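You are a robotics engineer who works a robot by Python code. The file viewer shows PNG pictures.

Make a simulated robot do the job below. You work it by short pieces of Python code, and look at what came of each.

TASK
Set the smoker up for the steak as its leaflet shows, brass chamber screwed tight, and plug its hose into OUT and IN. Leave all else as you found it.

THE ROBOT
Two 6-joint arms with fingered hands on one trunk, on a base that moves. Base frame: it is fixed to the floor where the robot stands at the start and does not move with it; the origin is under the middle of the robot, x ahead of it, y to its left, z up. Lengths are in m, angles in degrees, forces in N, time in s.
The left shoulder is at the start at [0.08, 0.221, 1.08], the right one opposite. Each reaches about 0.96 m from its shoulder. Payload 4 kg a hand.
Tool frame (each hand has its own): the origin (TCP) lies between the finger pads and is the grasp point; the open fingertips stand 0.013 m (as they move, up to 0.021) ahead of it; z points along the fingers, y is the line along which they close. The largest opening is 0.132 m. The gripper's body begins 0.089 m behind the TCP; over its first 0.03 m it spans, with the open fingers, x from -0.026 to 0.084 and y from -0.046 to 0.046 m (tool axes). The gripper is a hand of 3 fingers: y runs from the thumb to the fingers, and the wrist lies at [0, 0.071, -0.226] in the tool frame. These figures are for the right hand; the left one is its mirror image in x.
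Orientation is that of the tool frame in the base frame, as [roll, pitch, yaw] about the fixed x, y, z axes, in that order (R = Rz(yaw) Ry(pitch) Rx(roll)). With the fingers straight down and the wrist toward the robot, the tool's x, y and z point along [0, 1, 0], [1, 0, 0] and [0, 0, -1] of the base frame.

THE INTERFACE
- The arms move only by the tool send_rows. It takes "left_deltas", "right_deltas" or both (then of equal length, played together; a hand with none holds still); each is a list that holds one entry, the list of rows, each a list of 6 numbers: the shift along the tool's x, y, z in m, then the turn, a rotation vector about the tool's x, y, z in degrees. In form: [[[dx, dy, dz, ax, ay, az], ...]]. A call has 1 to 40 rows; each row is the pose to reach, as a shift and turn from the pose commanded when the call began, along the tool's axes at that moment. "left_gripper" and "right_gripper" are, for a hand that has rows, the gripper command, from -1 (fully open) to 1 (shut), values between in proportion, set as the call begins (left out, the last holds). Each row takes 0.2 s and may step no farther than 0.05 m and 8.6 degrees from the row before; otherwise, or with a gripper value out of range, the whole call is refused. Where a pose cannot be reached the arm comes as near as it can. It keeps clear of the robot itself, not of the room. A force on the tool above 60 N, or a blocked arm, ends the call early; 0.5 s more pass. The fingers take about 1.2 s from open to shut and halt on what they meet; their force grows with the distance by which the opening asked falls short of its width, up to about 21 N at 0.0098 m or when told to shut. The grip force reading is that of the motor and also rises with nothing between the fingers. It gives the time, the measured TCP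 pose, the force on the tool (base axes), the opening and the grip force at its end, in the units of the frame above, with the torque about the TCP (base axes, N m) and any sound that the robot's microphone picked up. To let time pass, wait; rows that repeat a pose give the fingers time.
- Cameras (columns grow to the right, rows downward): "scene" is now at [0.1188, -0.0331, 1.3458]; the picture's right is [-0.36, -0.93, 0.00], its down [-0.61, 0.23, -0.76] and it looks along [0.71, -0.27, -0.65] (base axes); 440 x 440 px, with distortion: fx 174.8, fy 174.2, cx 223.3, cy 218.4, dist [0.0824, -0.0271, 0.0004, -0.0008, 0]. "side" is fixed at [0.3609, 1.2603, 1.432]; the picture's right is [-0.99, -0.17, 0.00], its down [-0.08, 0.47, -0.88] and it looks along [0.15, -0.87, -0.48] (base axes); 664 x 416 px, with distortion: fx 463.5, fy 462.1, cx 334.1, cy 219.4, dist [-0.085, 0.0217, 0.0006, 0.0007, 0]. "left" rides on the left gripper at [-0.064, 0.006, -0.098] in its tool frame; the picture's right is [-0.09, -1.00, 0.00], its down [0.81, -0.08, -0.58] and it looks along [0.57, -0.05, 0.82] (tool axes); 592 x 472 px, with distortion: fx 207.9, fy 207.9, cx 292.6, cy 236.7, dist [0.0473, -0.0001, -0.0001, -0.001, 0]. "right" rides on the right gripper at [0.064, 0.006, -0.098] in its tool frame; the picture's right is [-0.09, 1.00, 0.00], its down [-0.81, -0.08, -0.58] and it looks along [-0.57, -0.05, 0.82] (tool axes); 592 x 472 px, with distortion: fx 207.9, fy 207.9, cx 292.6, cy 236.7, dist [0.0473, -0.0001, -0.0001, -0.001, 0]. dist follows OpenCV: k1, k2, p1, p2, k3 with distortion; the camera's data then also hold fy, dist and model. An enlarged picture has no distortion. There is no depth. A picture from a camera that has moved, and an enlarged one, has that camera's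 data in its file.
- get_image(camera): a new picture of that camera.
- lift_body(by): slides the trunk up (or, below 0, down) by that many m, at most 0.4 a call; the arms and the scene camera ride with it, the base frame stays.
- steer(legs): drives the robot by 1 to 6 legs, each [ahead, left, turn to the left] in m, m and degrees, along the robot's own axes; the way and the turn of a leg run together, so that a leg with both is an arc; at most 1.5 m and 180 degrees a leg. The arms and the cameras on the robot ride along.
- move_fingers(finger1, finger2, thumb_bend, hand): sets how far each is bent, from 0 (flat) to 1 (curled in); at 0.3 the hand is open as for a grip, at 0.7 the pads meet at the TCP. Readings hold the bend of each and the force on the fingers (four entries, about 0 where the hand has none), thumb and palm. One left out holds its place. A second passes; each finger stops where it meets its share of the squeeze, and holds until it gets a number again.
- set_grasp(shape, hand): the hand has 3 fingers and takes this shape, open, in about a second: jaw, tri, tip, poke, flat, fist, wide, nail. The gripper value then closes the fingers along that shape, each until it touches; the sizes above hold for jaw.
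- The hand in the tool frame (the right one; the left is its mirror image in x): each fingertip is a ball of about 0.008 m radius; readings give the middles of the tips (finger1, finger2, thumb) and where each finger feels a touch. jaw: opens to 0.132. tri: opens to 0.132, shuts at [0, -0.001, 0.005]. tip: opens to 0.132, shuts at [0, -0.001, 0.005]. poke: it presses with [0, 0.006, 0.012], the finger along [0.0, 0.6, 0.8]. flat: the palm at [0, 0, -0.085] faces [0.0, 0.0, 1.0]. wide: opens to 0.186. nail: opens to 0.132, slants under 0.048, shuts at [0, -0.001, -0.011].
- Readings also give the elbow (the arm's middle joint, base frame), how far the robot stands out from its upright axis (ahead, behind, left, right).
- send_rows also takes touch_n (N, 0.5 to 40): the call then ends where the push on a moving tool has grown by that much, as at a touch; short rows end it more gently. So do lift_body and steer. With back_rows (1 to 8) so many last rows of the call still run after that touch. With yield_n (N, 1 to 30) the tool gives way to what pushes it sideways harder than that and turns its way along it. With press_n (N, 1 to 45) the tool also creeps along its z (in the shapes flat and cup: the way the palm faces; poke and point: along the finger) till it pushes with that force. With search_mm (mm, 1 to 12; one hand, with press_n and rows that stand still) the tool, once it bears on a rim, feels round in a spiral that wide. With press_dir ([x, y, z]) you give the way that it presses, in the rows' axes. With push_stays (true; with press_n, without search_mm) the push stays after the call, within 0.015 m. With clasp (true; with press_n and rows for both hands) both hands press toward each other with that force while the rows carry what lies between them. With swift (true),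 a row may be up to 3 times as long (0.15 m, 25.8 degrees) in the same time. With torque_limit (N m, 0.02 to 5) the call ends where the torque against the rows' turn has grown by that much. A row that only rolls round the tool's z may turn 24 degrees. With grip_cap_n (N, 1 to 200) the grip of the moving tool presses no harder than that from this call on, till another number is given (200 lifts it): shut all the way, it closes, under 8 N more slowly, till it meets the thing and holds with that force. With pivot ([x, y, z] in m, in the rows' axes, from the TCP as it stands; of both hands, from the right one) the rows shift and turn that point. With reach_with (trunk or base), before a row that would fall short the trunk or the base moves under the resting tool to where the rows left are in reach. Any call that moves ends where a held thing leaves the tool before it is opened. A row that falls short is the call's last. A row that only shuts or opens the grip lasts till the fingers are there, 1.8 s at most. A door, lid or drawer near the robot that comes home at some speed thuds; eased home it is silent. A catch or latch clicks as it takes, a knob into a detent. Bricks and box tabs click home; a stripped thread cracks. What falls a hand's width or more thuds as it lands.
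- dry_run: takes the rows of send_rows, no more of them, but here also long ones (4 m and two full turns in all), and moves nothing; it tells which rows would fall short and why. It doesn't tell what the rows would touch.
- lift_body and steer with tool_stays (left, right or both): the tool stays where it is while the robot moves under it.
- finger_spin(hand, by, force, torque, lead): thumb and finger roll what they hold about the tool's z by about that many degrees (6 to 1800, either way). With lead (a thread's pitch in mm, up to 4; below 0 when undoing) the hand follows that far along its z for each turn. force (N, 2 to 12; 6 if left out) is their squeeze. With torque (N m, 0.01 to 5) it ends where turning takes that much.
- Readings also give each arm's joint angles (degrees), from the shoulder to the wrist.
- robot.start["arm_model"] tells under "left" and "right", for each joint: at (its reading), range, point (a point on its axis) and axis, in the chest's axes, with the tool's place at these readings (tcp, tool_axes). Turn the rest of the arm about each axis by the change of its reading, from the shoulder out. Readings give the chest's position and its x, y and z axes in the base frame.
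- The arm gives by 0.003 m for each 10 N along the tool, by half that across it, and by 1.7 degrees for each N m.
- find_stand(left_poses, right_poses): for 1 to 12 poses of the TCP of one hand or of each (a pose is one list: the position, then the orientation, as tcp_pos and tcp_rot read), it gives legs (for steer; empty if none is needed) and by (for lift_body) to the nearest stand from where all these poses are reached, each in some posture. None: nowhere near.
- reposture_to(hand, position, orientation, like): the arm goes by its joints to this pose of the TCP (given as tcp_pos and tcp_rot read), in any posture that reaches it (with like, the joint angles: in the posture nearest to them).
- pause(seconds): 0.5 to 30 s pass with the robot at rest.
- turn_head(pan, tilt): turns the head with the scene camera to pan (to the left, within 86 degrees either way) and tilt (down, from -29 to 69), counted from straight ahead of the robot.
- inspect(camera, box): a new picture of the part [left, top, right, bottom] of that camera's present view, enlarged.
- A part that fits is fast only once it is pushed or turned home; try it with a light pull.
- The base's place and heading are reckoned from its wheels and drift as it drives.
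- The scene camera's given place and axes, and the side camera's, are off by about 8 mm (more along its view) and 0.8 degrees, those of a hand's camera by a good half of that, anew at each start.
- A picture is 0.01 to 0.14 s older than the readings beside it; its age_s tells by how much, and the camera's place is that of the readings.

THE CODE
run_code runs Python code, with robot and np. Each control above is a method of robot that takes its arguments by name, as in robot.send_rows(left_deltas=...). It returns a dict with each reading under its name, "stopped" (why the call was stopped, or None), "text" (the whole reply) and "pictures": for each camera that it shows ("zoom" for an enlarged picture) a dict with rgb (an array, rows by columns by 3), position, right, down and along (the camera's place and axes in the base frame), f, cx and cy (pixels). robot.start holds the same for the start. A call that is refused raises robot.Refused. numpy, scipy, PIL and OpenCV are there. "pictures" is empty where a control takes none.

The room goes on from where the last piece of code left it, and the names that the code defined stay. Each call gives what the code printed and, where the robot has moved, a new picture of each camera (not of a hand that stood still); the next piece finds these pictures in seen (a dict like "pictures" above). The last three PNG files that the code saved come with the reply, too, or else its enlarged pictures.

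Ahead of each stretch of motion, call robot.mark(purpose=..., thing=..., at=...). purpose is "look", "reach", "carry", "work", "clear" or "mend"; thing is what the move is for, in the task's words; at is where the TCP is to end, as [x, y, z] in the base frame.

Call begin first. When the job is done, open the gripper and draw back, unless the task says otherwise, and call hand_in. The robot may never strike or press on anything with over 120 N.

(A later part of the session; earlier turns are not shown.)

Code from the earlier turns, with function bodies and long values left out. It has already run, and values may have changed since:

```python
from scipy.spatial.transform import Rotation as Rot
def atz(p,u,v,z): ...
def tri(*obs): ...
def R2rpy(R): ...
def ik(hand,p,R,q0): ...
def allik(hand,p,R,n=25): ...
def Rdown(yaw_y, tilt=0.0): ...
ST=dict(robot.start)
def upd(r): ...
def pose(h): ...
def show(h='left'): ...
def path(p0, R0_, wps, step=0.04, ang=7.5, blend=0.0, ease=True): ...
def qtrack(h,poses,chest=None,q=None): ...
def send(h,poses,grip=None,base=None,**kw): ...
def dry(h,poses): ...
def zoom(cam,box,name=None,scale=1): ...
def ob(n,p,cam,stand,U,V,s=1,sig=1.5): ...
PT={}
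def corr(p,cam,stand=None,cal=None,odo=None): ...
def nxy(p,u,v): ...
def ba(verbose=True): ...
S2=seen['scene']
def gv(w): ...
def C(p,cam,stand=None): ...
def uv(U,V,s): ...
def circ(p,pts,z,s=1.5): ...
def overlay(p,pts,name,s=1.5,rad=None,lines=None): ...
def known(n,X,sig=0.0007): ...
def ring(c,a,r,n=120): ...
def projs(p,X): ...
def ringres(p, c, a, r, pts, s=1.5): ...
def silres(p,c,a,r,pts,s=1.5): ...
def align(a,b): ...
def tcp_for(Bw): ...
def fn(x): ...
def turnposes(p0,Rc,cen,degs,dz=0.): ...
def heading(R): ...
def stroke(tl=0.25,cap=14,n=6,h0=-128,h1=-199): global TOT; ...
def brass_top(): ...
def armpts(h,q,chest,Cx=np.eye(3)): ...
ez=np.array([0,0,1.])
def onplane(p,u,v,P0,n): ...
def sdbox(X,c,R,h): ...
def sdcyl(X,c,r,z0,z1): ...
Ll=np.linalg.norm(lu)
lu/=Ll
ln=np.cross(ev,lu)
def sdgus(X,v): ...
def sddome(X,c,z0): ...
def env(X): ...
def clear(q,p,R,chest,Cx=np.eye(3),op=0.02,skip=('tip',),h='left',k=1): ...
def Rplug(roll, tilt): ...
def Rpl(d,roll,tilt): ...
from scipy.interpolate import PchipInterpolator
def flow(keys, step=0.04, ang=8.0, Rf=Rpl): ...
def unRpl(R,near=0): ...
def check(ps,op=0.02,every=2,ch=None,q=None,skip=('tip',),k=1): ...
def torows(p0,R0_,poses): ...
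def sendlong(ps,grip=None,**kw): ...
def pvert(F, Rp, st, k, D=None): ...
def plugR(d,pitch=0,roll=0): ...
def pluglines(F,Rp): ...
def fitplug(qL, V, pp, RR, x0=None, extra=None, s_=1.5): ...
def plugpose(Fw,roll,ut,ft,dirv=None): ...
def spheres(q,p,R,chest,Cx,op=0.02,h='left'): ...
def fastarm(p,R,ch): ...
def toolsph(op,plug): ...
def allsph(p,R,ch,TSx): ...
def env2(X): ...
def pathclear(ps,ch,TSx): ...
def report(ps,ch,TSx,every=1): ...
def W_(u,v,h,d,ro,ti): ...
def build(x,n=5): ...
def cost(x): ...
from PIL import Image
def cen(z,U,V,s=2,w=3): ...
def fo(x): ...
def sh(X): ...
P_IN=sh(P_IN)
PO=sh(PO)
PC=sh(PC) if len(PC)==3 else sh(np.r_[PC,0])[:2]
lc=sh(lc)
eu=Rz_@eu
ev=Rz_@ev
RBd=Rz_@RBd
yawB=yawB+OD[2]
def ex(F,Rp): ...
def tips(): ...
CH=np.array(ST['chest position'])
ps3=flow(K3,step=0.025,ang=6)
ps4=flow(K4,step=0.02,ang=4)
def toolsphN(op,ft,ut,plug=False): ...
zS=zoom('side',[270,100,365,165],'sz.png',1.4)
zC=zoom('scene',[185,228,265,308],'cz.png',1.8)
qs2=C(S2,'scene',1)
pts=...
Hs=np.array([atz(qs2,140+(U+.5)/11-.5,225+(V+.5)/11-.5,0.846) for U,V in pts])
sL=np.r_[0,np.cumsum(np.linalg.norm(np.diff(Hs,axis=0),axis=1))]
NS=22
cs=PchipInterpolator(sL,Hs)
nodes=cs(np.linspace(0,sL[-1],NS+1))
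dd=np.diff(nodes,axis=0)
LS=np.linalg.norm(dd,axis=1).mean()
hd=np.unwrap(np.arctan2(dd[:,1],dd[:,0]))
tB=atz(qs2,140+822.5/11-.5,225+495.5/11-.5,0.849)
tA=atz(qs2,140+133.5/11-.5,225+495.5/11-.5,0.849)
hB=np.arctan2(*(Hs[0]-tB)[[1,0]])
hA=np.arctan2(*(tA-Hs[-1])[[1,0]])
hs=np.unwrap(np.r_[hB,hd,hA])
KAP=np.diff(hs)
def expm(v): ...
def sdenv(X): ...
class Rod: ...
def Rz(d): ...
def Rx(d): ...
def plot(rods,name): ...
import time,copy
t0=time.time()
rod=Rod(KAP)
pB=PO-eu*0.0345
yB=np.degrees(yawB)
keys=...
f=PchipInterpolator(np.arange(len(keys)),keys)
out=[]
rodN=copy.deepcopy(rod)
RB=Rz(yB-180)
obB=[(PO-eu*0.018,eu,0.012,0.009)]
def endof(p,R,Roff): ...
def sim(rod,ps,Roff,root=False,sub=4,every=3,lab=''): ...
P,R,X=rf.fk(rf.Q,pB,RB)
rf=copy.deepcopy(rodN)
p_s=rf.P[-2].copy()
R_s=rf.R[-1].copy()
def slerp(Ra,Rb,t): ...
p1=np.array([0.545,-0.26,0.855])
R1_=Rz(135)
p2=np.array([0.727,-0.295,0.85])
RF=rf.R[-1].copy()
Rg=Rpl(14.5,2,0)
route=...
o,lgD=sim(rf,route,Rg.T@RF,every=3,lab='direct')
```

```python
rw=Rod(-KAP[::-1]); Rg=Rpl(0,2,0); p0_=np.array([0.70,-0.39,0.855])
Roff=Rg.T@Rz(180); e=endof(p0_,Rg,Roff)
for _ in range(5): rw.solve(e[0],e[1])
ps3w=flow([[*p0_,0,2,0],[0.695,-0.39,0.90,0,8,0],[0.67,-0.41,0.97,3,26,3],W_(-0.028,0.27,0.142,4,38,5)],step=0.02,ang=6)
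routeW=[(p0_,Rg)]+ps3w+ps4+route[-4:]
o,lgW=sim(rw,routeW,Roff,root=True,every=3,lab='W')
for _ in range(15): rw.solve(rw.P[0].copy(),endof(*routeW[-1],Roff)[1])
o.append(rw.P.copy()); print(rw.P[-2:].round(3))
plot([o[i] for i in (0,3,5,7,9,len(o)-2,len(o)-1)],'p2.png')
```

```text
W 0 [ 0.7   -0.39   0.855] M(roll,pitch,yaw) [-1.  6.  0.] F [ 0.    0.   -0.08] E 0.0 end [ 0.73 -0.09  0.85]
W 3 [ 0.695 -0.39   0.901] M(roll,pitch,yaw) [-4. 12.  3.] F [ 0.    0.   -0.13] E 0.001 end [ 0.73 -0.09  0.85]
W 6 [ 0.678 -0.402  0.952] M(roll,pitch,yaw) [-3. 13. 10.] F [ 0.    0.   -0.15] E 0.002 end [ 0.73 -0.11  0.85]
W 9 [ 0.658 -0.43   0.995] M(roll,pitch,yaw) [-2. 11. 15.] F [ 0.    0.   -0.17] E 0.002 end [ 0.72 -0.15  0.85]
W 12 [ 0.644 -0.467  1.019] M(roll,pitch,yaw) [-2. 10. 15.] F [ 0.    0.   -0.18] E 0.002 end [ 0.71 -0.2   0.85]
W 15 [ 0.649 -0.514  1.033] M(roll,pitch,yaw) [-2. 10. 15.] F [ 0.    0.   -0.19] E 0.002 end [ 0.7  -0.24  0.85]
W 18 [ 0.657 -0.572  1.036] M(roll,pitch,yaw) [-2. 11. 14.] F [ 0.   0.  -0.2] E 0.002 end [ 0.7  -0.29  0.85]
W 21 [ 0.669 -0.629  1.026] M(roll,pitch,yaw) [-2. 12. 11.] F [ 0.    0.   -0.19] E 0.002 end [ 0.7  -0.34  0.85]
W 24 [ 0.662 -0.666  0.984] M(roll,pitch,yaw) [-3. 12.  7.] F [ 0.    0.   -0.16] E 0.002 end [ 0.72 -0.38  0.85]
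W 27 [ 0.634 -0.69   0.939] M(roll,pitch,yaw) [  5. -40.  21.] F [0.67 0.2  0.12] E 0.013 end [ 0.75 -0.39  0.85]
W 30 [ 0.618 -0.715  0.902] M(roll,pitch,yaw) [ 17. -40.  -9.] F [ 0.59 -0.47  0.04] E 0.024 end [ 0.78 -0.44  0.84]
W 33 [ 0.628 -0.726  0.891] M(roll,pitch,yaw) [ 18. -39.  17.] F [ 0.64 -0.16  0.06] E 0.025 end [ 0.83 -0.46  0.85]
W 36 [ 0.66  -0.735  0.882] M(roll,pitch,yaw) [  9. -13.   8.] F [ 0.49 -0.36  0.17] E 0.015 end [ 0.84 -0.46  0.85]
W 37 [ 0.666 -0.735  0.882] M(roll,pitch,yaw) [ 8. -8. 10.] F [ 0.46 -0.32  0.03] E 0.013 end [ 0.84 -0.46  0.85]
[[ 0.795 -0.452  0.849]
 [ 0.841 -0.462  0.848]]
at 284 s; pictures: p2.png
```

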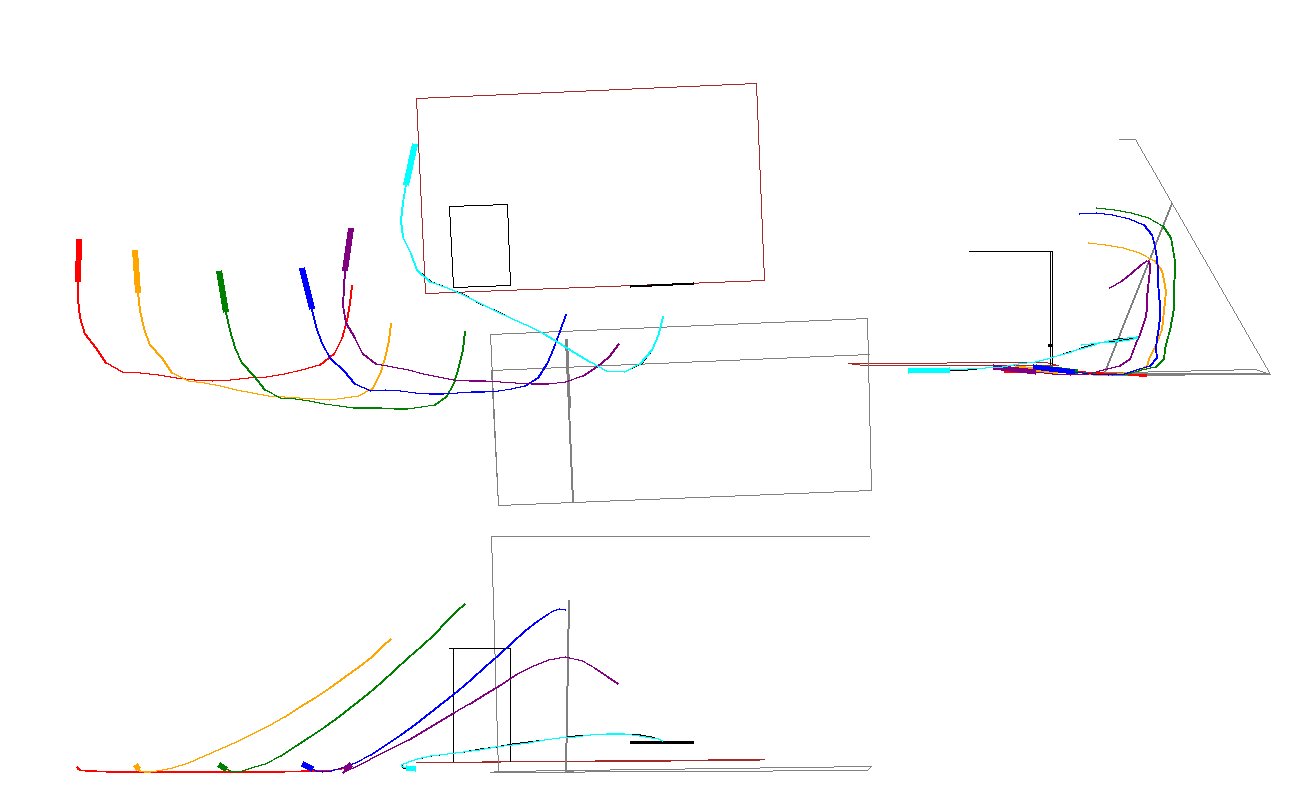

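```python
class RodF(Rod):
    mu=0.8
    def solve(s,p0,R0,end=None,obst=(),it=25,air=0.05,**k):
        Xp=s.X.copy() if hasattr(s,'X') else s.fk(s.Q,p0,R0)[2]
        Nn=np.linalg.norm(s.Fc,axis=1) if hasattr(s,'Fc') else np.zeros(len(Xp))
        s.Nn=0.5*(Nn+getattr(s,'Nn',Nn)); Nn=np.minimum(s.Nn,1.0)
        for _ in range(it):
            X=s.fk(s.Q,p0,R0)[2]; vis=air+s.mu*Nn/np.sqrt(((X-Xp)**2).sum(1)+0.0004**2)
            E,g,H=s.terms(s.Q,p0,R0,end,Xp,vis,obst); d=-np.linalg.solve(H,g); a=1.
            for _ in range(12):
                Qn=s.Q@expm((a*d).reshape(-1,3))
                if np.abs(s.fk(Qn,p0,R0)[2]-s.X).max()<0.004 and s.terms(Qn,p0,R0,end,Xp,vis,obst,False)<E: break
                a*=0.5
            else: break
            s.Q=Qn
            if -g@d<1e-8: break
        s.terms(s.Q,p0,R0,end,Xp,vis,obst); s.M0=s.R[0]@(s.k*s.q[0]); s.E=0.5*(s.k*s.q**2).sum()
def asF(r): r=copy.deepcopy(r); r.__class__=RodF; return r
qS=C(zS,'side',0); qC=C(zC,'scene')
tailA=tri((qS,*uv(630,388,1.4)),(qC,*uv(220,506,1.8))); tipA=tri((qS,*uv(724,409,1.4)),(qC,*uv(168,582,1.8))); print(tailA,tipA)
d_=tipA[0]-tailA[0]; hA_=np.degrees(np.arctan2(d_[1],d_[0])); print(hA_)
r0=asF(rodN); p_s=r0.P[-2].copy(); R_s=r0.R[-1].copy(); pe_=tailA[0].copy(); pe_[2]=0.849
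for t in np.linspace(0,1,20): r0.solve(pB,RB,end=(p_s+(pe_-p_s)*t,slerp(R_s,Rz(hA_),t)),obst=obB,it=10)
for _ in range(6): r0.solve(pB,RB,obst=obB,it=10)
print(r0.P[-2:].round(3))
R25=Rpl(yB,22,0); RoB=R25.T@RB; pT=pB-R25@np.array([-0.017,0,0.005])
def step1(keys):
    r=copy.deepcopy(r0); ps=[(pT,R25)]+flow([[*pT,yB,22,0]]+keys,step=0.015,ang=6); o,lg=sim(r,ps,RoB,root=True,every=5,sub=3)
    for _ in range(10): r.solve(r.P[0].copy(),endof(*ps[-1],RoB)[1])
    o.append(r.P.copy()); d=r.P[-1]-r.P[-2]; print('A tail',r.P[-2].round(3),np.degrees(np.arctan2(d[1],d[0])).round()); return r,o
r1,o=step1([[pT[0]-0.028,pT[1],pT[2],yB,22,0],[0.635,-0.48,0.935,2,22,0],[0.66,-0.36,0.94,0,22,0],[0.70,-0.22,0.92,-5,22,0],[0.73,-0.11,0.865,-10,22,0]])
plot(o[-8:],'p.png')
```

```text
(array([ 0.6161, -0.3388,  0.8492]), [0.0007, 0.0007]) (array([ 0.574 , -0.3183,  0.8502]), [0.0003, 0.0003])
154.03688806548496
[[ 0.604 -0.355  0.849]
 [ 0.559 -0.34   0.848]]
 0 [ 0.664 -0.534  0.926] M(roll,pitch,yaw) [ 19.   4. -16.] F [-0.21  0.08  0.1 ] E 0.061 end [ 0.56 -0.34  0.85]
 5 [ 0.635 -0.498  0.933] M(roll,pitch,yaw) [ 14.  11. -17.] F [-0.    0.06  0.  ] E 0.045 end [ 0.57 -0.35  0.85]
 10 [ 0.642 -0.426  0.938] M(roll,pitch,yaw) [ 8.  2. -9.] F [-0.01  0.13 -0.03] E 0.034 end [ 0.59 -0.34  0.85]
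 15 [ 0.661 -0.355  0.94 ] M(roll,pitch,yaw) [ 7.  4. -4.] F [-0.    0.02 -0.07] E 0.025 end [ 0.65 -0.32  0.85]
 20 [ 0.681 -0.285  0.933] M(roll,pitch,yaw) [9. 6. 3.] F [ 0.    0.   -0.11] E 0.015 end [ 0.74 -0.3   0.85]
 25 [ 0.701 -0.217  0.919] M(roll,pitch,yaw) [ 8. 13. -0.] F [ 0.    0.   -0.14] E 0.007 end [ 0.8  -0.32  0.85]
 30 [ 0.719 -0.152  0.892] M(roll,pitch,yaw) [ 6. 14. -4.] F [ 0.    0.   -0.14] E 0.003 end [ 0.82 -0.34  0.85]
 34 [ 0.73  -0.11   0.865] M(roll,pitch,yaw) [ 3. 13. -9.] F [ 0.    0.   -0.11] E 0.002 end [ 0.83 -0.36  0.85]
A tail [ 0.785 -0.372  0.848] 19.0
at 284 s; pictures: p.png
```

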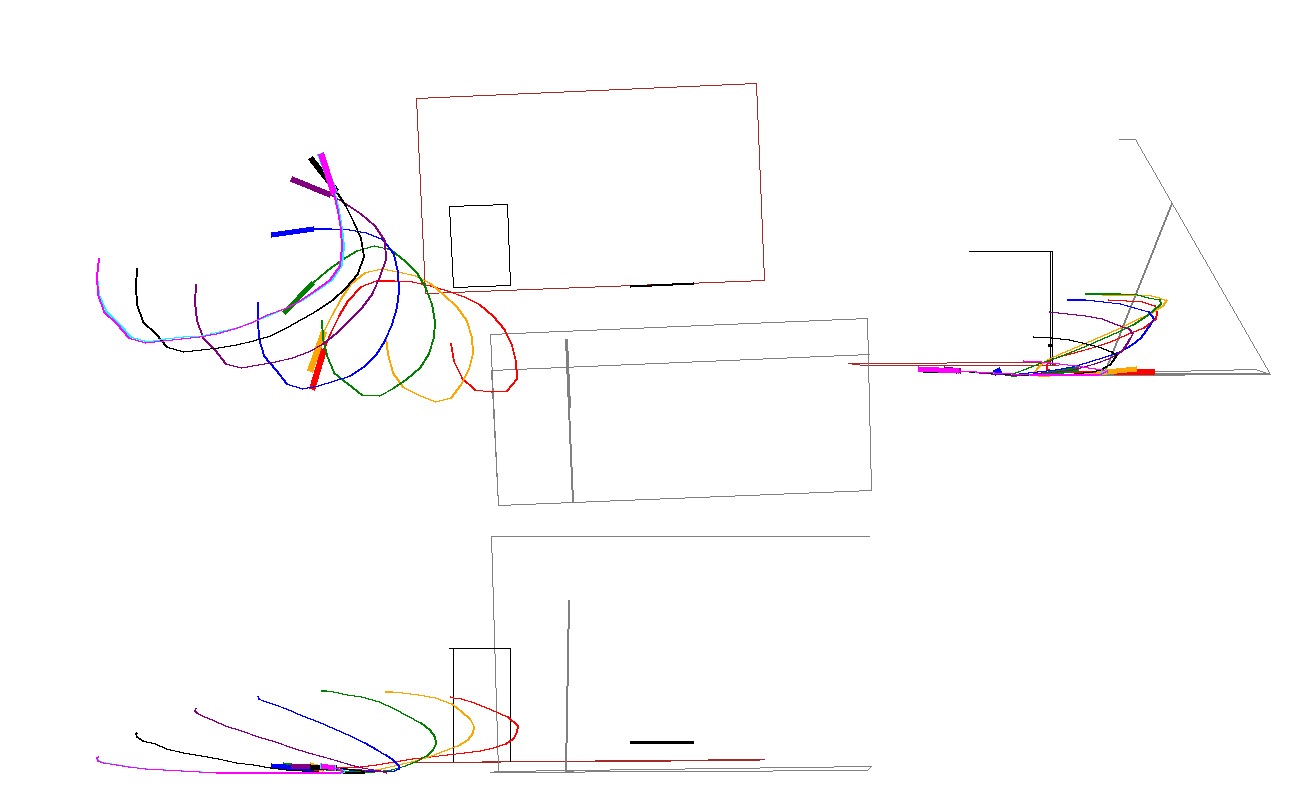

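```python
r1,o=step1([[pT[0]-0.028,pT[1],pT[2],yB,22,0],[0.632,-0.48,0.935,2,20,0],[0.64,-0.36,0.945,0,16,0],[0.655,-0.23,0.92,-6,10,0],[0.665,-0.13,0.862,-10,6,0]])
dA_=r1.P[-1]-r1.P[-2]; dA_=np.degrees(np.arctan2(dA_[1],dA_[0])); 
def step2(mu,tail,dA_):
    rw=RodF(-KAP[::-1]); rw.mu=mu; Rg=Rpl(dA_,2,0); p0_=np.r_[tail[:2],0.855]+Rg[:,0]*0.017
    Roff=Rg.T@Rz(180+dA_); e=endof(p0_,Rg,Roff)
    for _ in range(5): rw.solve(e[0],e[1])
    ps3w=flow([[*p0_,dA_,2,0],[*(p0_+[-0.004,0,0.045]),dA_,8,0],[0.675,-0.41,0.97,6,26,3],W_(-0.028,0.27,0.142,4,38,5)],step=0.02,ang=6)
    rt=[(p0_,Rg)]+ps3w+ps4+route[-4:]
    o,lg=sim(rw,rt,Roff,root=True,every=4,sub=3,lab='W')
    for _ in range(10): rw.solve(rw.P[0].copy(),endof(*rt[-1],Roff)[1])
    o.append(rw.P.copy()); d=rw.P[-1]-rw.P[-2]; print('B tail',rw.P[-2].round(3),np.degrees(np.arctan2(d[1],d[0])).round()); return rw,o
rw,o2=step2(1.0,r1.P[-2],dA_)
plot([r1.P]+o2[::2][:5]+[o2[-1]],'p.png')
```

```text
0 [ 0.664 -0.534  0.926] M(roll,pitch,yaw) [ 19.   4. -16.] F [-0.21  0.08  0.1 ] E 0.061 end [ 0.56 -0.34  0.85]
 5 [ 0.632 -0.498  0.932] M(roll,pitch,yaw) [ 14.  11. -18.] F [-0.    0.03 -0.01] E 0.045 end [ 0.57 -0.35  0.85]
 10 [ 0.634 -0.425  0.941] M(roll,pitch,yaw) [  8.   4. -10.] F [-0.01  0.13 -0.04] E 0.032 end [ 0.59 -0.34  0.85]
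 15 [ 0.641 -0.352  0.945] M(roll,pitch,yaw) [ 7.  8. -8.] F [-0.    0.02 -0.11] E 0.021 end [ 0.66 -0.31  0.85]
 20 [ 0.649 -0.28   0.934] M(roll,pitch,yaw) [ 7. 11. -3.] F [ 0.    0.   -0.12] E 0.012 end [ 0.74 -0.3   0.85]
 25 [ 0.657 -0.21   0.913] M(roll,pitch,yaw) [ 4. 14. -9.] F [ 0.    0.   -0.13] E 0.006 end [ 0.79 -0.32  0.85]
 30 [ 0.663 -0.147  0.875] M(roll,pitch,yaw) [ -1.  10. -14.] F [ 0.    0.   -0.09] E 0.004 end [ 0.8  -0.33  0.85]
 32 [ 0.665 -0.13   0.862] M(roll,pitch,yaw) [ -4.   7. -17.] F [ 0.    0.   -0.05] E 0.004 end [ 0.8  -0.34  0.85]
A tail [ 0.761 -0.36   0.848] 31.0
W 0 [ 0.776 -0.352  0.855] M(roll,pitch,yaw) [-1.  6.  0.] F [ 0.    0.   -0.08] E 0.0 end [ 0.65 -0.08  0.85]
W 4 [ 0.761 -0.355  0.917] M(roll,pitch,yaw) [-4. 12.  2.] F [ 0.    0.   -0.12] E 0.001 end [ 0.65 -0.08  0.85]
W 8 [ 0.703 -0.388  0.951] M(roll,pitch,yaw) [-4. 13.  1.] F [ 0.    0.   -0.12] E 0.002 end [ 0.65 -0.08  0.85]
W 12 [ 0.659 -0.433  0.991] M(roll,pitch,yaw) [-1. 11. 20.] F [ 0.    0.   -0.22] E 0.005 end [ 0.65 -0.08  0.85]
W 16 [ 0.645 -0.476  1.022] M(roll,pitch,yaw) [-0. 11. 20.] F [ 0.    0.   -0.23] E 0.005 end [ 0.64 -0.14  0.85]
W 20 [ 0.654 -0.553  1.037] M(roll,pitch,yaw) [-0. 12. 19.] F [ 0.    0.   -0.25] E 0.005 end [ 0.64 -0.22  0.85]
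W 24 [ 0.669 -0.629  1.026] M(roll,pitch,yaw) [-1. 14. 17.] F [ 0.    0.   -0.24] E 0.006 end [ 0.64 -0.28  0.85]
W 28 [ 0.657 -0.674  0.967] M(roll,pitch,yaw) [ 0.  1. 18.] F [ 0.05  0.2  -0.16] E 0.006 end [ 0.64 -0.3   0.85]
W 32 [ 0.616 -0.707  0.911] M(roll,pitch,yaw) [ -2. -31. -20.] F [ 0.11 -2.62 -0.22] E 0.025 end [ 0.65 -0.3   0.84]
W 36 [ 0.628 -0.726  0.891] M(roll,pitch,yaw) [ 25. -85.  72.] F [-0.1   2.41 -0.26] E 0.039 end [ 0.64 -0.33  0.84]
W 40 [ 0.666 -0.735  0.882] M(roll,pitch,yaw) [ 29. -82. 101.] F [-0.15  3.57 -0.26] E 0.037 end [ 0.64 -0.35  0.84]
B tail [ 0.601 -0.377  0.855] 27.0
at 284 s; pictures: p.png
```

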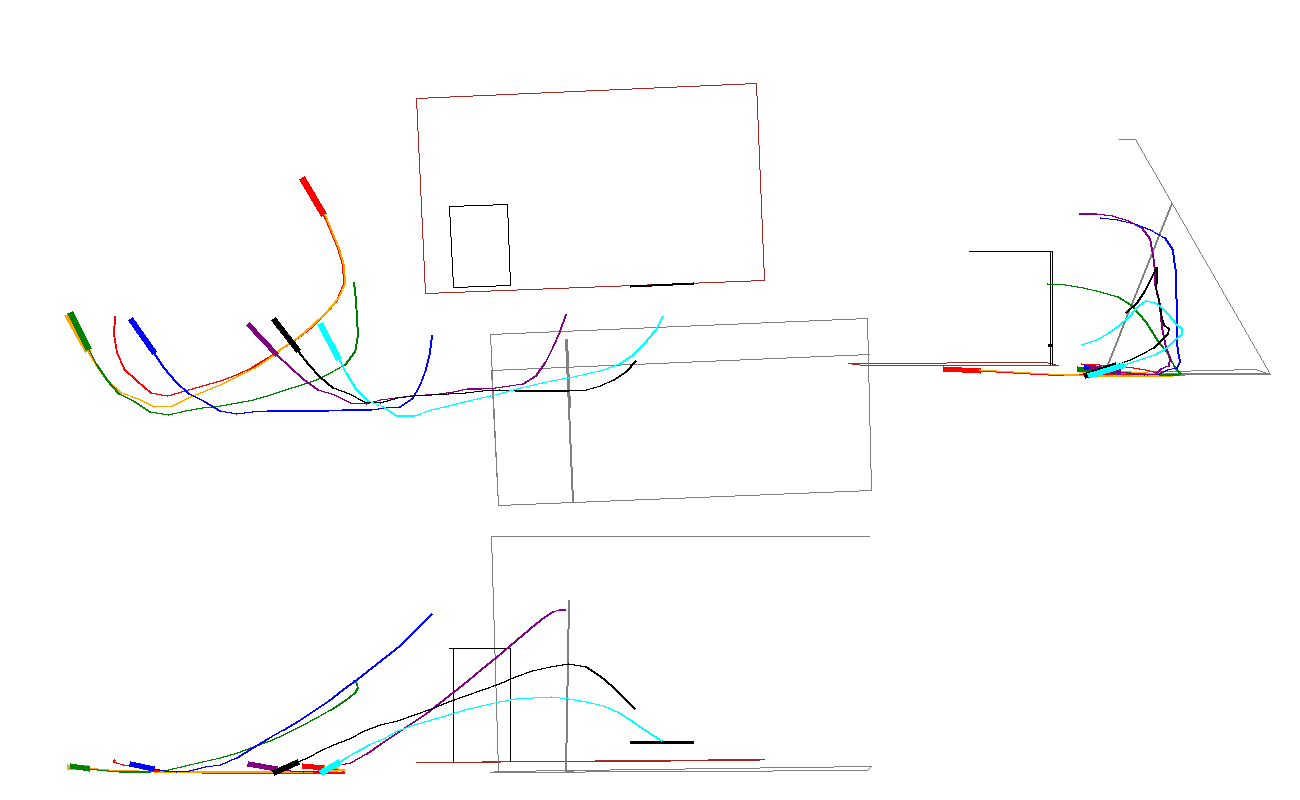

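```python
def sdgus2(X,v):
    o=PT['wedgeBL']+ev*v; d=(X-o)@RBd; top=np.array([-0.075,0.19]); n=np.array([top[1],-top[0]])/np.linalg.norm(top)
    a=np.maximum(d[:,[0,2]]@n+0.008,d[:,2]-0.19); a=np.maximum(a,(X-lc)@(-ln*np.sign(ln@eu))+0.012); b=np.abs(d[:,1])
    return np.hypot(np.maximum(a,0),b)-0.008
def sdenv(X):
    bc=(PT['boardBL']+PT['boardFR'])/2; bc[2]=0.848
    return np.minimum.reduce([X[:,2]-0.840,sdbox(X,lc,np.c_[ln,ev,lu],np.array([0.003,0.21,Ll/2])),sdgus2(X,0),sdgus2(X,-0.252),
      sdbox(X,bc,RBd,np.array([0.106,0.186,0.005]))-0.003,sdcyl(X,PC,0.095,0.85,0.908),sdcyl(X,PC,0.084,0.85,0.98),sdbox(X,P_IN+eu*0.016,RBd,np.array([0.015,0.035,0.021])),
      sdbox(X,np.r_[PT['neck'][:2],0.919],RBd,np.array([0.039,0.026,0.057]))-0.006,sdcyl(X,PT['neck'],0.022,0.98,1.028)])
rwa,oa=step2(0.5,r1.P[-2],dA_); rwb,ob=step2(1.0,r1.P[-2],dA_)
plot([oa[-4],oa[-3],oa[-1],ob[-4],ob[-3],ob[-1]],'p.png')
```

```text
W 0 [ 0.776 -0.352  0.855] M(roll,pitch,yaw) [-1.  6.  0.] F [ 0.    0.   -0.08] E 0.0 end [ 0.65 -0.08  0.85]
W 4 [ 0.761 -0.355  0.917] M(roll,pitch,yaw) [-4. 12.  1.] F [ 0.    0.   -0.13] E 0.001 end [ 0.65 -0.07  0.85]
W 8 [ 0.703 -0.388  0.951] M(roll,pitch,yaw) [-4. 13.  3.] F [ 0.    0.   -0.14] E 0.002 end [ 0.65 -0.08  0.85]
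W 12 [ 0.659 -0.433  0.991] M(roll,pitch,yaw) [-2. 12. 15.] F [ 0.    0.   -0.19] E 0.003 end [ 0.65 -0.1   0.85]
W 16 [ 0.645 -0.476  1.022] M(roll,pitch,yaw) [-1. 11. 16.] F [ 0.   0.  -0.2] E 0.003 end [ 0.65 -0.17  0.85]
W 20 [ 0.654 -0.553  1.037] M(roll,pitch,yaw) [-1. 12. 15.] F [ 0.    0.   -0.22] E 0.004 end [ 0.65 -0.24  0.85]
W 24 [ 0.669 -0.629  1.026] M(roll,pitch,yaw) [-2. 14. 13.] F [ 0.    0.   -0.21] E 0.004 end [ 0.65 -0.3   0.85]
W 28 [ 0.657 -0.674  0.967] M(roll,pitch,yaw) [-0. -3. 13.] F [ 0.19  0.13 -0.09] E 0.004 end [ 0.66 -0.32  0.85]
W 32 [ 0.616 -0.707  0.911] M(roll,pitch,yaw) [ 11. -61.  11.] F [ 0.77 -0.16  0.15] E 0.031 end [ 0.66 -0.33  0.84]
W 36 [ 0.628 -0.726  0.891] M(roll,pitch,yaw) [ 17. -45.   8.] F [ 0.53 -0.27 -0.01] E 0.029 end [ 0.66 -0.33  0.84]
W 40 [ 0.666 -0.735  0.882] M(roll,pitch,yaw) [ 16. -29.   6.] F [ 0.48 -0.09 -0.05] E 0.019 end [ 0.68 -0.35  0.84]
B tail [ 0.645 -0.379  0.855] 33.0
W 0 [ 0.776 -0.352  0.855] M(roll,pitch,yaw) [-1.  6.  0.] F [ 0.    0.   -0.08] E 0.0 end [ 0.65 -0.08  0.85]
W 4 [ 0.761 -0.355  0.917] M(roll,pitch,yaw) [-4. 12.  2.] F [ 0.    0.   -0.12] E 0.001 end [ 0.65 -0.08  0.85]
W 8 [ 0.703 -0.388  0.951] M(roll,pitch,yaw) [-4. 13.  1.] F [ 0.    0.   -0.12] E 0.002 end [ 0.65 -0.08  0.85]
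W 12 [ 0.659 -0.433  0.991] M(roll,pitch,yaw) [-1. 11. 20.] F [ 0.    0.   -0.22] E 0.005 end [ 0.65 -0.08  0.85]
W 16 [ 0.645 -0.476  1.022] M(roll,pitch,yaw) [-0. 11. 20.] F [ 0.    0.   -0.23] E 0.005 end [ 0.64 -0.14  0.85]
W 20 [ 0.654 -0.553  1.037] M(roll,pitch,yaw) [-0. 12. 19.] F [ 0.    0.   -0.25] E 0.005 end [ 0.64 -0.22  0.85]
W 24 [ 0.669 -0.629  1.026] M(roll,pitch,yaw) [-1. 14. 17.] F [ 0.    0.   -0.24] E 0.006 end [ 0.64 -0.28  0.85]
W 28 [ 0.657 -0.674  0.967] M(roll,pitch,yaw) [ 0.  0. 16.] F [ 0.15  0.12 -0.13] E 0.006 end [ 0.64 -0.3   0.85]
W 32 [ 0.616 -0.707  0.911] M(roll,pitch,yaw) [ 10. -65.  18.] F [ 0.78 -0.17  0.15] E 0.034 end [ 0.65 -0.3   0.84]
W 36 [ 0.628 -0.726  0.891] M(roll,pitch,yaw) [ 16. -52.  17.] F [ 0.53 -0.22 -0.03] E 0.034 end [ 0.64 -0.31  0.84]
W 40 [ 0.666 -0.735  0.882] M(roll,pitch,yaw) [ 16. -35.  15.] F [ 0.43  0.   -0.08] E 0.022 end [ 0.65 -0.33  0.84]
B tail [ 0.621 -0.366  0.856] 45.0
at 284 s; pictures: p.png
```

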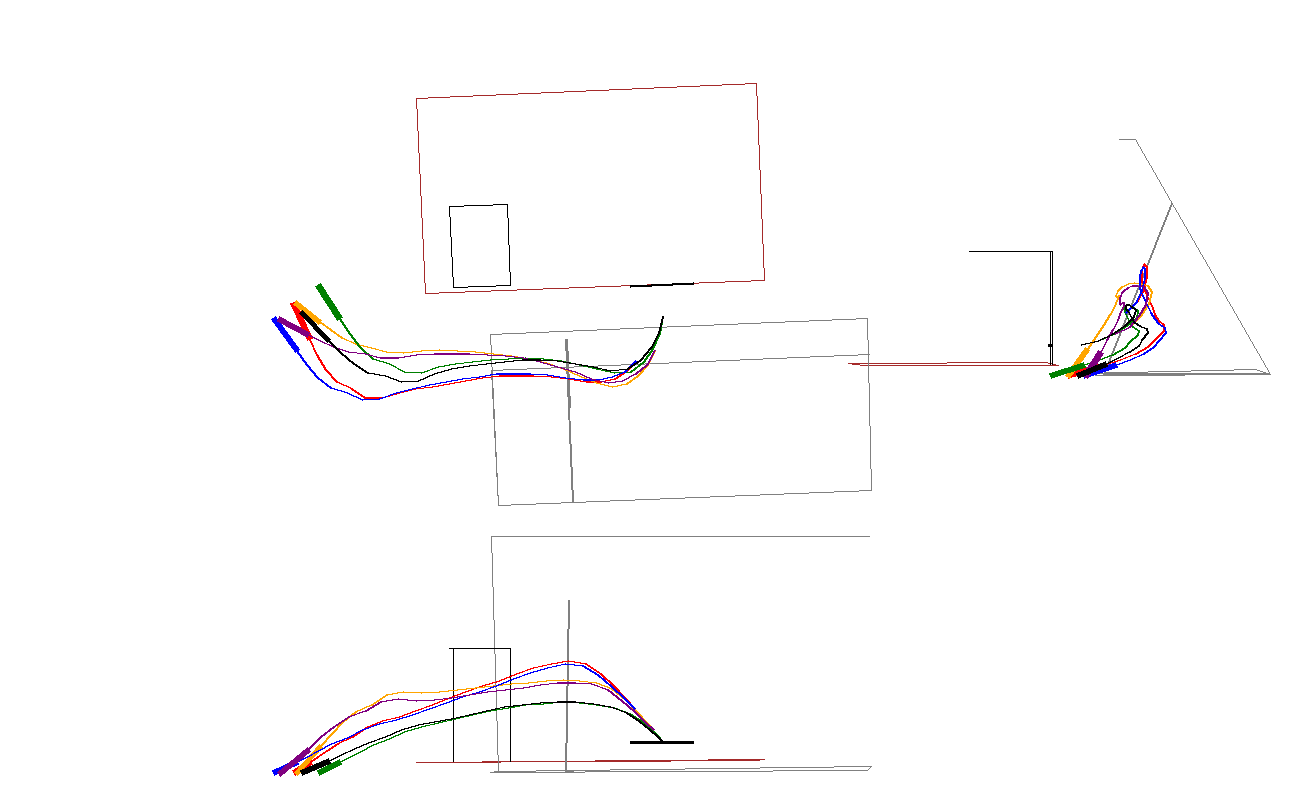

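```python
def env2(X):
    return env(X)
TS0=toolsph(0.034,False); pp,RR=pose('left'); a0=unRpl(RR,11)
for roll in (15,22,30):
    for tilt in (0,4):
        R=Rpl(yB,roll,tilt); p=PO-eu*0.0015-R@np.array([0.0205,0,0.004]); print(roll,tilt,end=' '); report([(p,R),(p-eu*0.025,R)],CH,TS0)
zS=zoom('side',[325,103,341,115],'sz.png',1.4)
zC=zoom('scene',[239,261,255,277],'cz.png',1.6)
```

```text
15 0 0 [-0.015  0.201  0.048] [ 2. 15.  0.] j6 110 D 0.568 [('smoker', 'finger', -0.002), ('brass', 'palm', 0.014), ('leaf', 'cam', 0.029)]
1 [-0.04   0.201  0.048] [ 2. 15.  0.] j6 111 D 0.559 [('leaf', 'j7', 0.013), ('smoker', 'finger', 0.022), ('brass', 'clamp', 0.037)]
15 4 0 [-0.015  0.202  0.049] [ 2. 15.  4.] j6 112 D 0.574 [('smoker', 'finger', -0.005), ('brass', 'palm', 0.007), ('leaf', 'cam', 0.033)]
1 [-0.04   0.202  0.049] [ 2. 15.  4.] j6 113 D 0.564 [('leaf', 'cam', 0.019), ('smoker', 'finger', 0.02), ('brass', 'clamp', 0.029)]
22 0 0 [-0.015  0.202  0.048] [ 2. 22.  0.] j6 104 D 0.552 [('smoker', 'finger', -0.003), ('brass', 'palm', 0.017), ('leaf', 'wrist', 0.035)]
1 [-0.04   0.202  0.048] [ 2. 22.  0.] j6 105 D 0.543 [('leaf', 'wrist', 0.02), ('smoker', 'finger', 0.022), ('brass', 'palm', 0.041)]
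22 4 0 [-0.015  0.202  0.049] [ 2. 22.  4.] j6 106 D 0.558 [('smoker', 'finger', -0.006), ('brass', 'palm', 0.01), ('leaf', 'cam', 0.044)]
1 [-0.04   0.202  0.049] [ 2. 22.  4.] j6 107 D 0.548 [('smoker', 'finger', 0.019), ('leaf', 'wrist', 0.03), ('brass', 'palm', 0.033)]
30 0 0 [-0.015  0.202  0.048] [ 2. 30.  0.] j6 97 D 0.54 [('smoker', 'finger', -0.003), ('brass', 'finger', 0.02), ('leaf', 'wrist', 0.046)]
1 [-0.04   0.202  0.048] [ 2. 30.  0.] j6 97 D 0.53 [('smoker', 'finger', 0.022), ('leaf', 'wrist', 0.033), ('brass', 'finger', 0.045)]
30 4 0 [-0.015  0.203  0.049] [ 2. 30.  4.] j6 99 D 0.546 [('smoker', 'finger', -0.006), ('brass', 'finger', 0.015), ('table', 'finger', 0.055)]
1 [-0.04   0.203  0.049] [ 2. 30.  4.] j6 99 D 0.535 [('smoker', 'finger', 0.019), ('brass', 'palm', 0.039), ('leaf', 'wrist', 0.042)]
at 284 s; pictures: sz.png, cz.png
```

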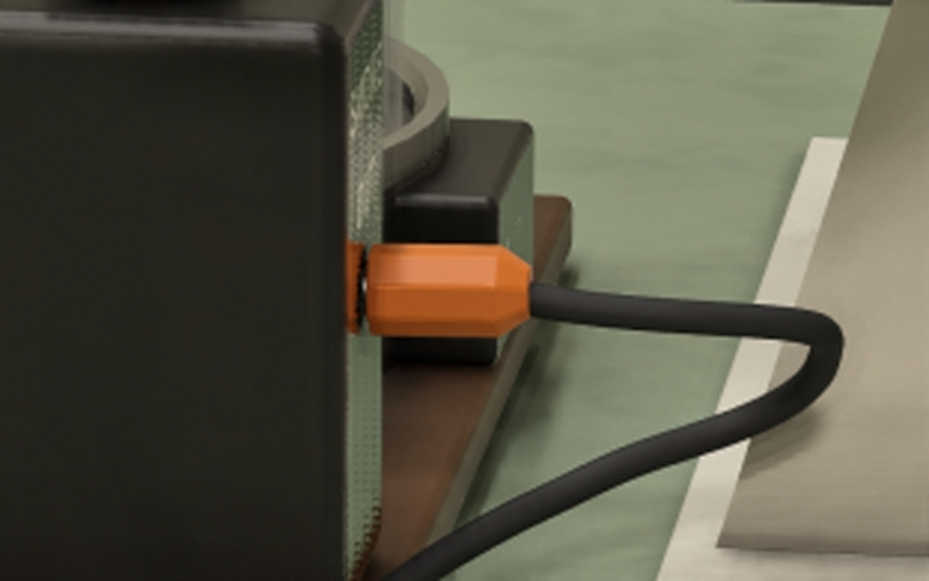

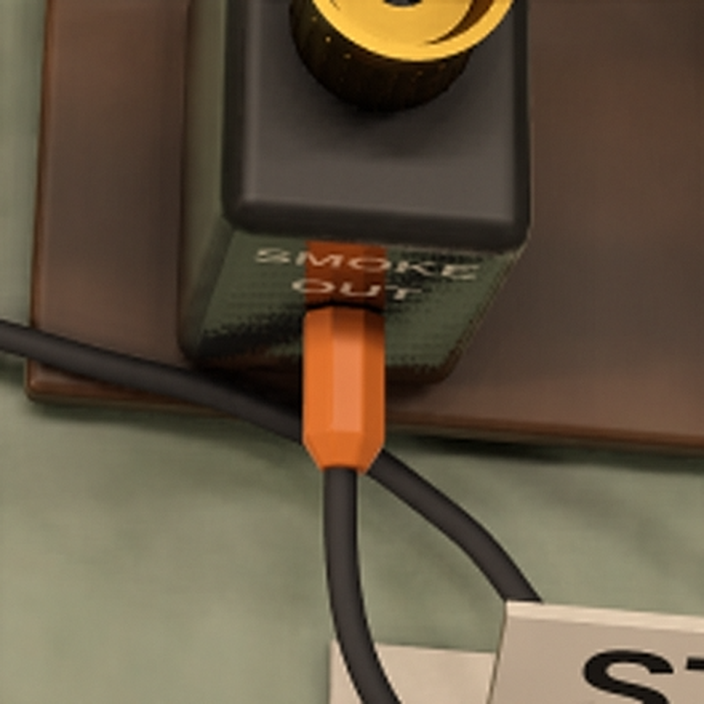

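```python
pp,RR=pose('left'); a0=unRpl(RR,11)
Rg=Rpl(yB,42,0); pg=PO-eu*0.0015-Rg@np.array([0.021,0,0.004]); pre=pg-Rg[:,2]*0.032-eu*0.005
K6=[[*pp,*a0],[0.715,-0.335,0.925,9,22,8],[0.662,-0.42,0.962,4,37,1],[*pre,yB,42,0]]
ps=flow(K6,step=0.028,ang=7); print(len(ps),pg,pre)
report(ps,CH,toolsph(0.05,False),2); check(ps,op=0.04,every=20); r=dry('left',ps)
if 'every row is in reach' in r['text']:
    robot.mark(purpose='mend',thing='hose plug in OUT (unplug: the hose is looped under it)',at=pg.tolist())
    r=send('left',ps,grip=gv(0.036)); print(ST['left_fingertips'])
    zL=zoom('left',[240,150,350,270],'lz.png',1.5)
    zS=zoom('side',[312,80,360,120],'sz.png',1.4)
```

```text
12 [ 0.65902767 -0.53385322  0.92387258] [ 0.65314129 -0.51266757  0.94765321]
0 [0.094 0.428 0.009] [13. 11. 15.] j6 105 D 0.615 [('table', 'finger', 0.021), ('smoker', 'finger', 0.137), ('brass', 'finger', 0.16)]
2 [0.058 0.408 0.04 ] [10. 19. 10.] j6 103 D 0.545 [('table', 'finger', 0.047), ('smoker', 'finger', 0.123), ('brass', 'finger', 0.134)]
4 [0.026 0.376 0.065] [ 7. 28.  5.] j6 100 D 0.496 [('table', 'finger', 0.068), ('smoker', 'finger', 0.098), ('brass', 'finger', 0.11)]
6 [-0.001  0.336  0.083] [ 5. 35.  2.] j6 96 D 0.469 [('smoker', 'finger', 0.064), ('brass', 'finger', 0.08), ('table', 'finger', 0.082)]
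8 [-0.014  0.287  0.084] [ 3. 39.  0.] j6 93 D 0.473 [('smoker', 'finger', 0.018), ('brass', 'finger', 0.047), ('table', 'finger', 0.082)]
10 [-0.02   0.237  0.075] [ 2. 42.  0.] j6 89 D 0.494 [('smoker', 'finger', 0.006), ('brass', 'finger', 0.028), ('table', 'finger', 0.072)]
11 [-0.021  0.224  0.071] [ 2. 42. -0.] j6 89 D 0.502 [('smoker', 'finger', 0.006), ('brass', 'finger', 0.026), ('table', 'finger', 0.068)]
0 [ 0.759 -0.304  0.886] [ -12    6   75  -22 -104  -73] 0.0 [(0.032, 'table', 'finger')]
11 [ 0.653 -0.513  0.948] [-39 -14 104   1 -88 -49] 0.0 [(0.004, 'smoker', 'finger')]
worst (0.004, 'smoker', 'finger')
every row is in reach
left fingertips at the last pose, as now bent (base frame): [[0.646, -0.57, 0.994], [0.67, -0.569, 0.993], [0.653, -0.459, 0.895]]
t 286.9 stop None | left p [0.654, -0.5089, 0.9479] r [138.2, 0.3, 2.3] F [-0.2, -0.5, 0.5] T [-0.05, 0.02, 0.02] open 0.0346 grip 0.0 q [-38.1, -14.4, 0.0, 104.5, 1.6, -89.0, -49.3]
[[-0.012, 0.0263, 0.0047], [0.012, 0.0263, 0.0059], [0.0002, -0.0268, 0.0036]]
at 287 s; pictures: scene, left, side, lz.png, sz.png
```

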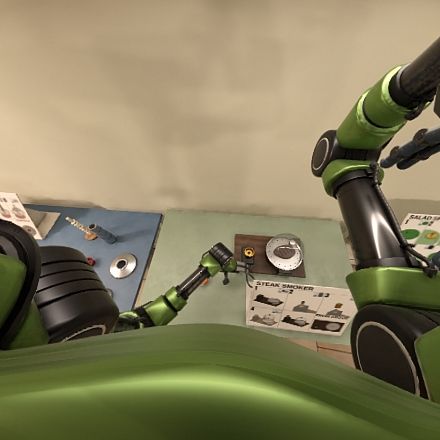

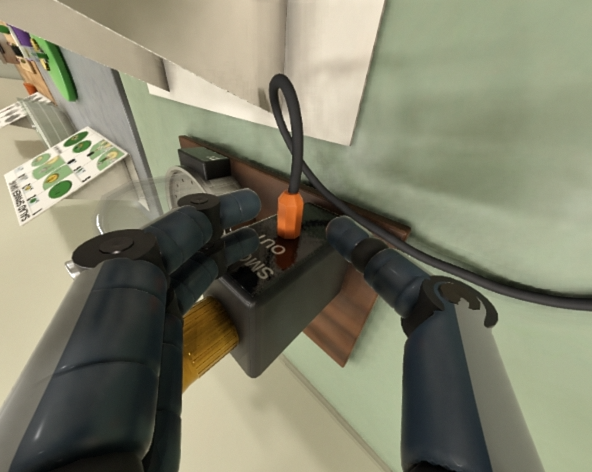

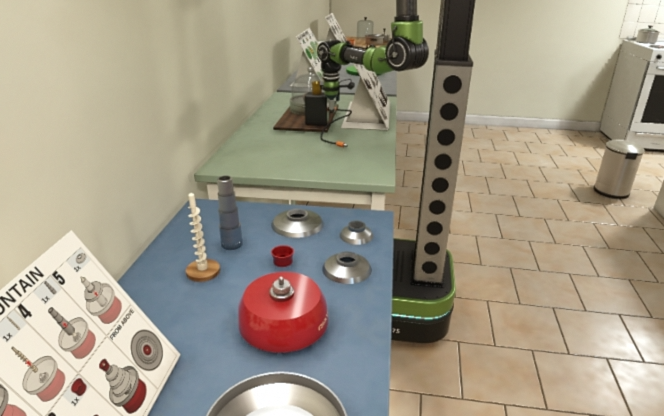

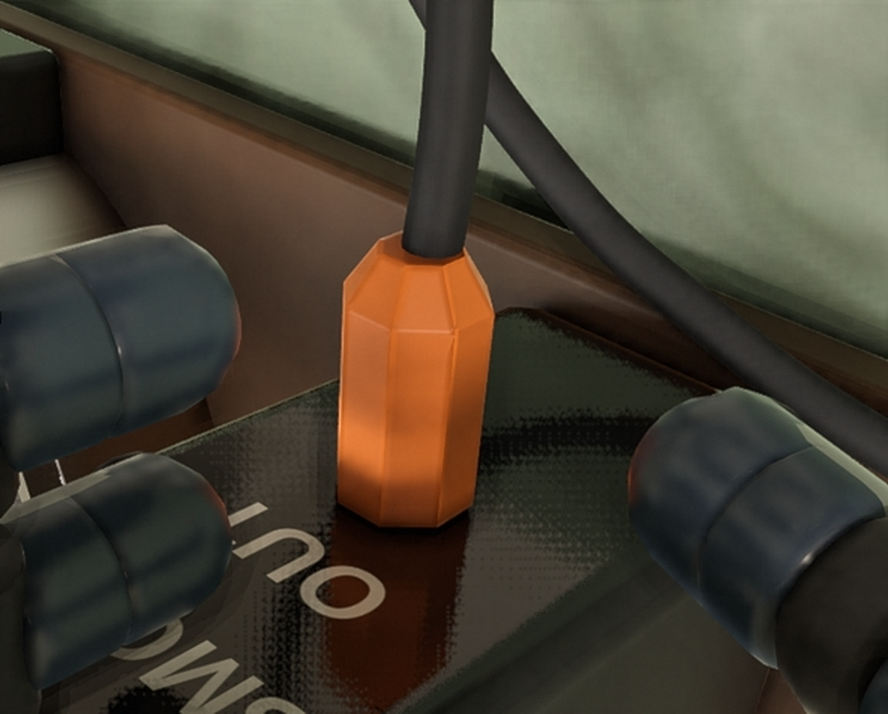

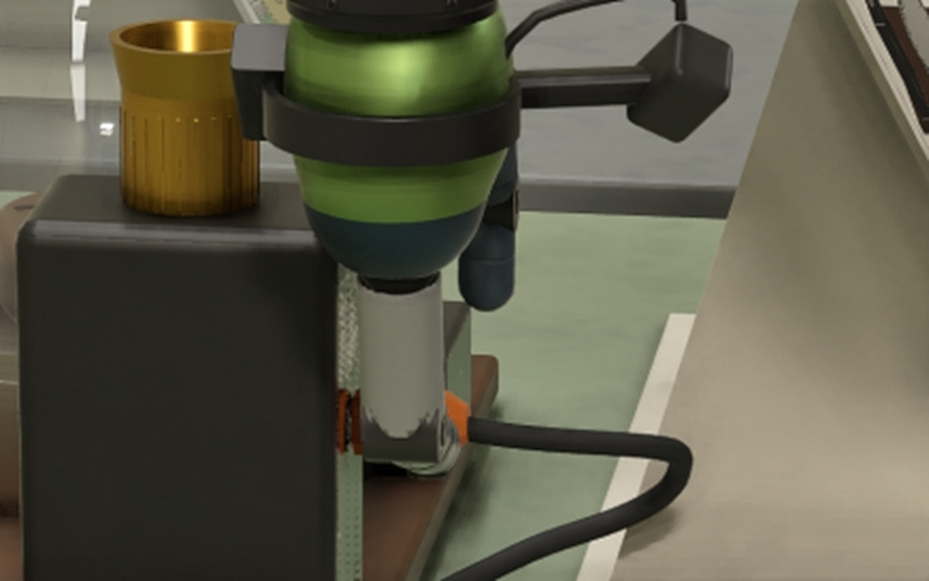

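```python
pp,RR=pose('left'); qL=C(zL,'left')
V={('f',-2):(338,502),('f',-1):(378,526),('f',1):(437,528),('f',2):(473,507),('r',-2):(346,311),('r',-1):(389,330),('r',1):(455,332),('r',2):(494,313),('t',-2):(381,256),('t',-1):(405,263),('t',1):(443,265),('t',2):(466,256)}
xB,FB,RpB=fitplug(qL,V,pp,RR,x0=[0.026,0,0.038,0,0,0]); print(FB.round(4),RpB[:,0].round(3),((FB-PO)@RBd).round(4))
xB,FB,RpB=fitplug(qL,V,pp,RR,x0=xB,extra=lambda F,Rp:np.r_[(Rp[:,0]-eu)*1000]); print(FB.round(4),((FB-PO)@RBd).round(4))
```

```text
plug in tool [0.0278 0.0019 0.0403] [-4.1  0.1  1.3] res 3.2
[ 0.6828 -0.536   0.919 ] [ 0.998  0.056 -0.022] [ 0.0011 -0.0005 -0.0019]
plug in tool [0.028  0.0026 0.0405] [-6.2 -0.3 -0. ] res 4.4
[ 0.683  -0.5367  0.9193] [ 0.0013 -0.0011 -0.0016]
at 287 s; pictures: none, as the robot has not moved
```

```python
pp,RR=pose('left'); Fm=pp+RR@np.array([0.0265,0.0016,0.0395])
Rg=Rpl(yB,45,0); pg=Fm-Rg@np.array([0.0215,-0.0003,0.0042])
ps=path(pp,RR,[(pg,Rg)],step=0.008,ang=3)
r=send('left',ps,grip=gv(0.03),touch_n=5); print(pg,ST['left_finger forces'])
zL=zoom('left',[250,200,340,300],'lz.png',1.5)
zS=zoom('side',[322,98,346,118],'sz.png',1.4)
```

```text
t 288.8 stop None | left p [0.6614, -0.5356, 0.9233] r [134.9, -0.2, 2.4] F [-0.3, -0.1, -0.3] T [0.04, 0.02, 0.01] open 0.0307 grip 0.1 q [-39.6, -11.6, 0.0, 96.9, 3.6, -81.7, -48.2]
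[ 0.65983816 -0.53348015  0.92256377] [0.0, 0.0, 0.0, 0.0, 0.0, 0.0]
at 289 s; pictures: scene, left, side, lz.png, sz.png
```

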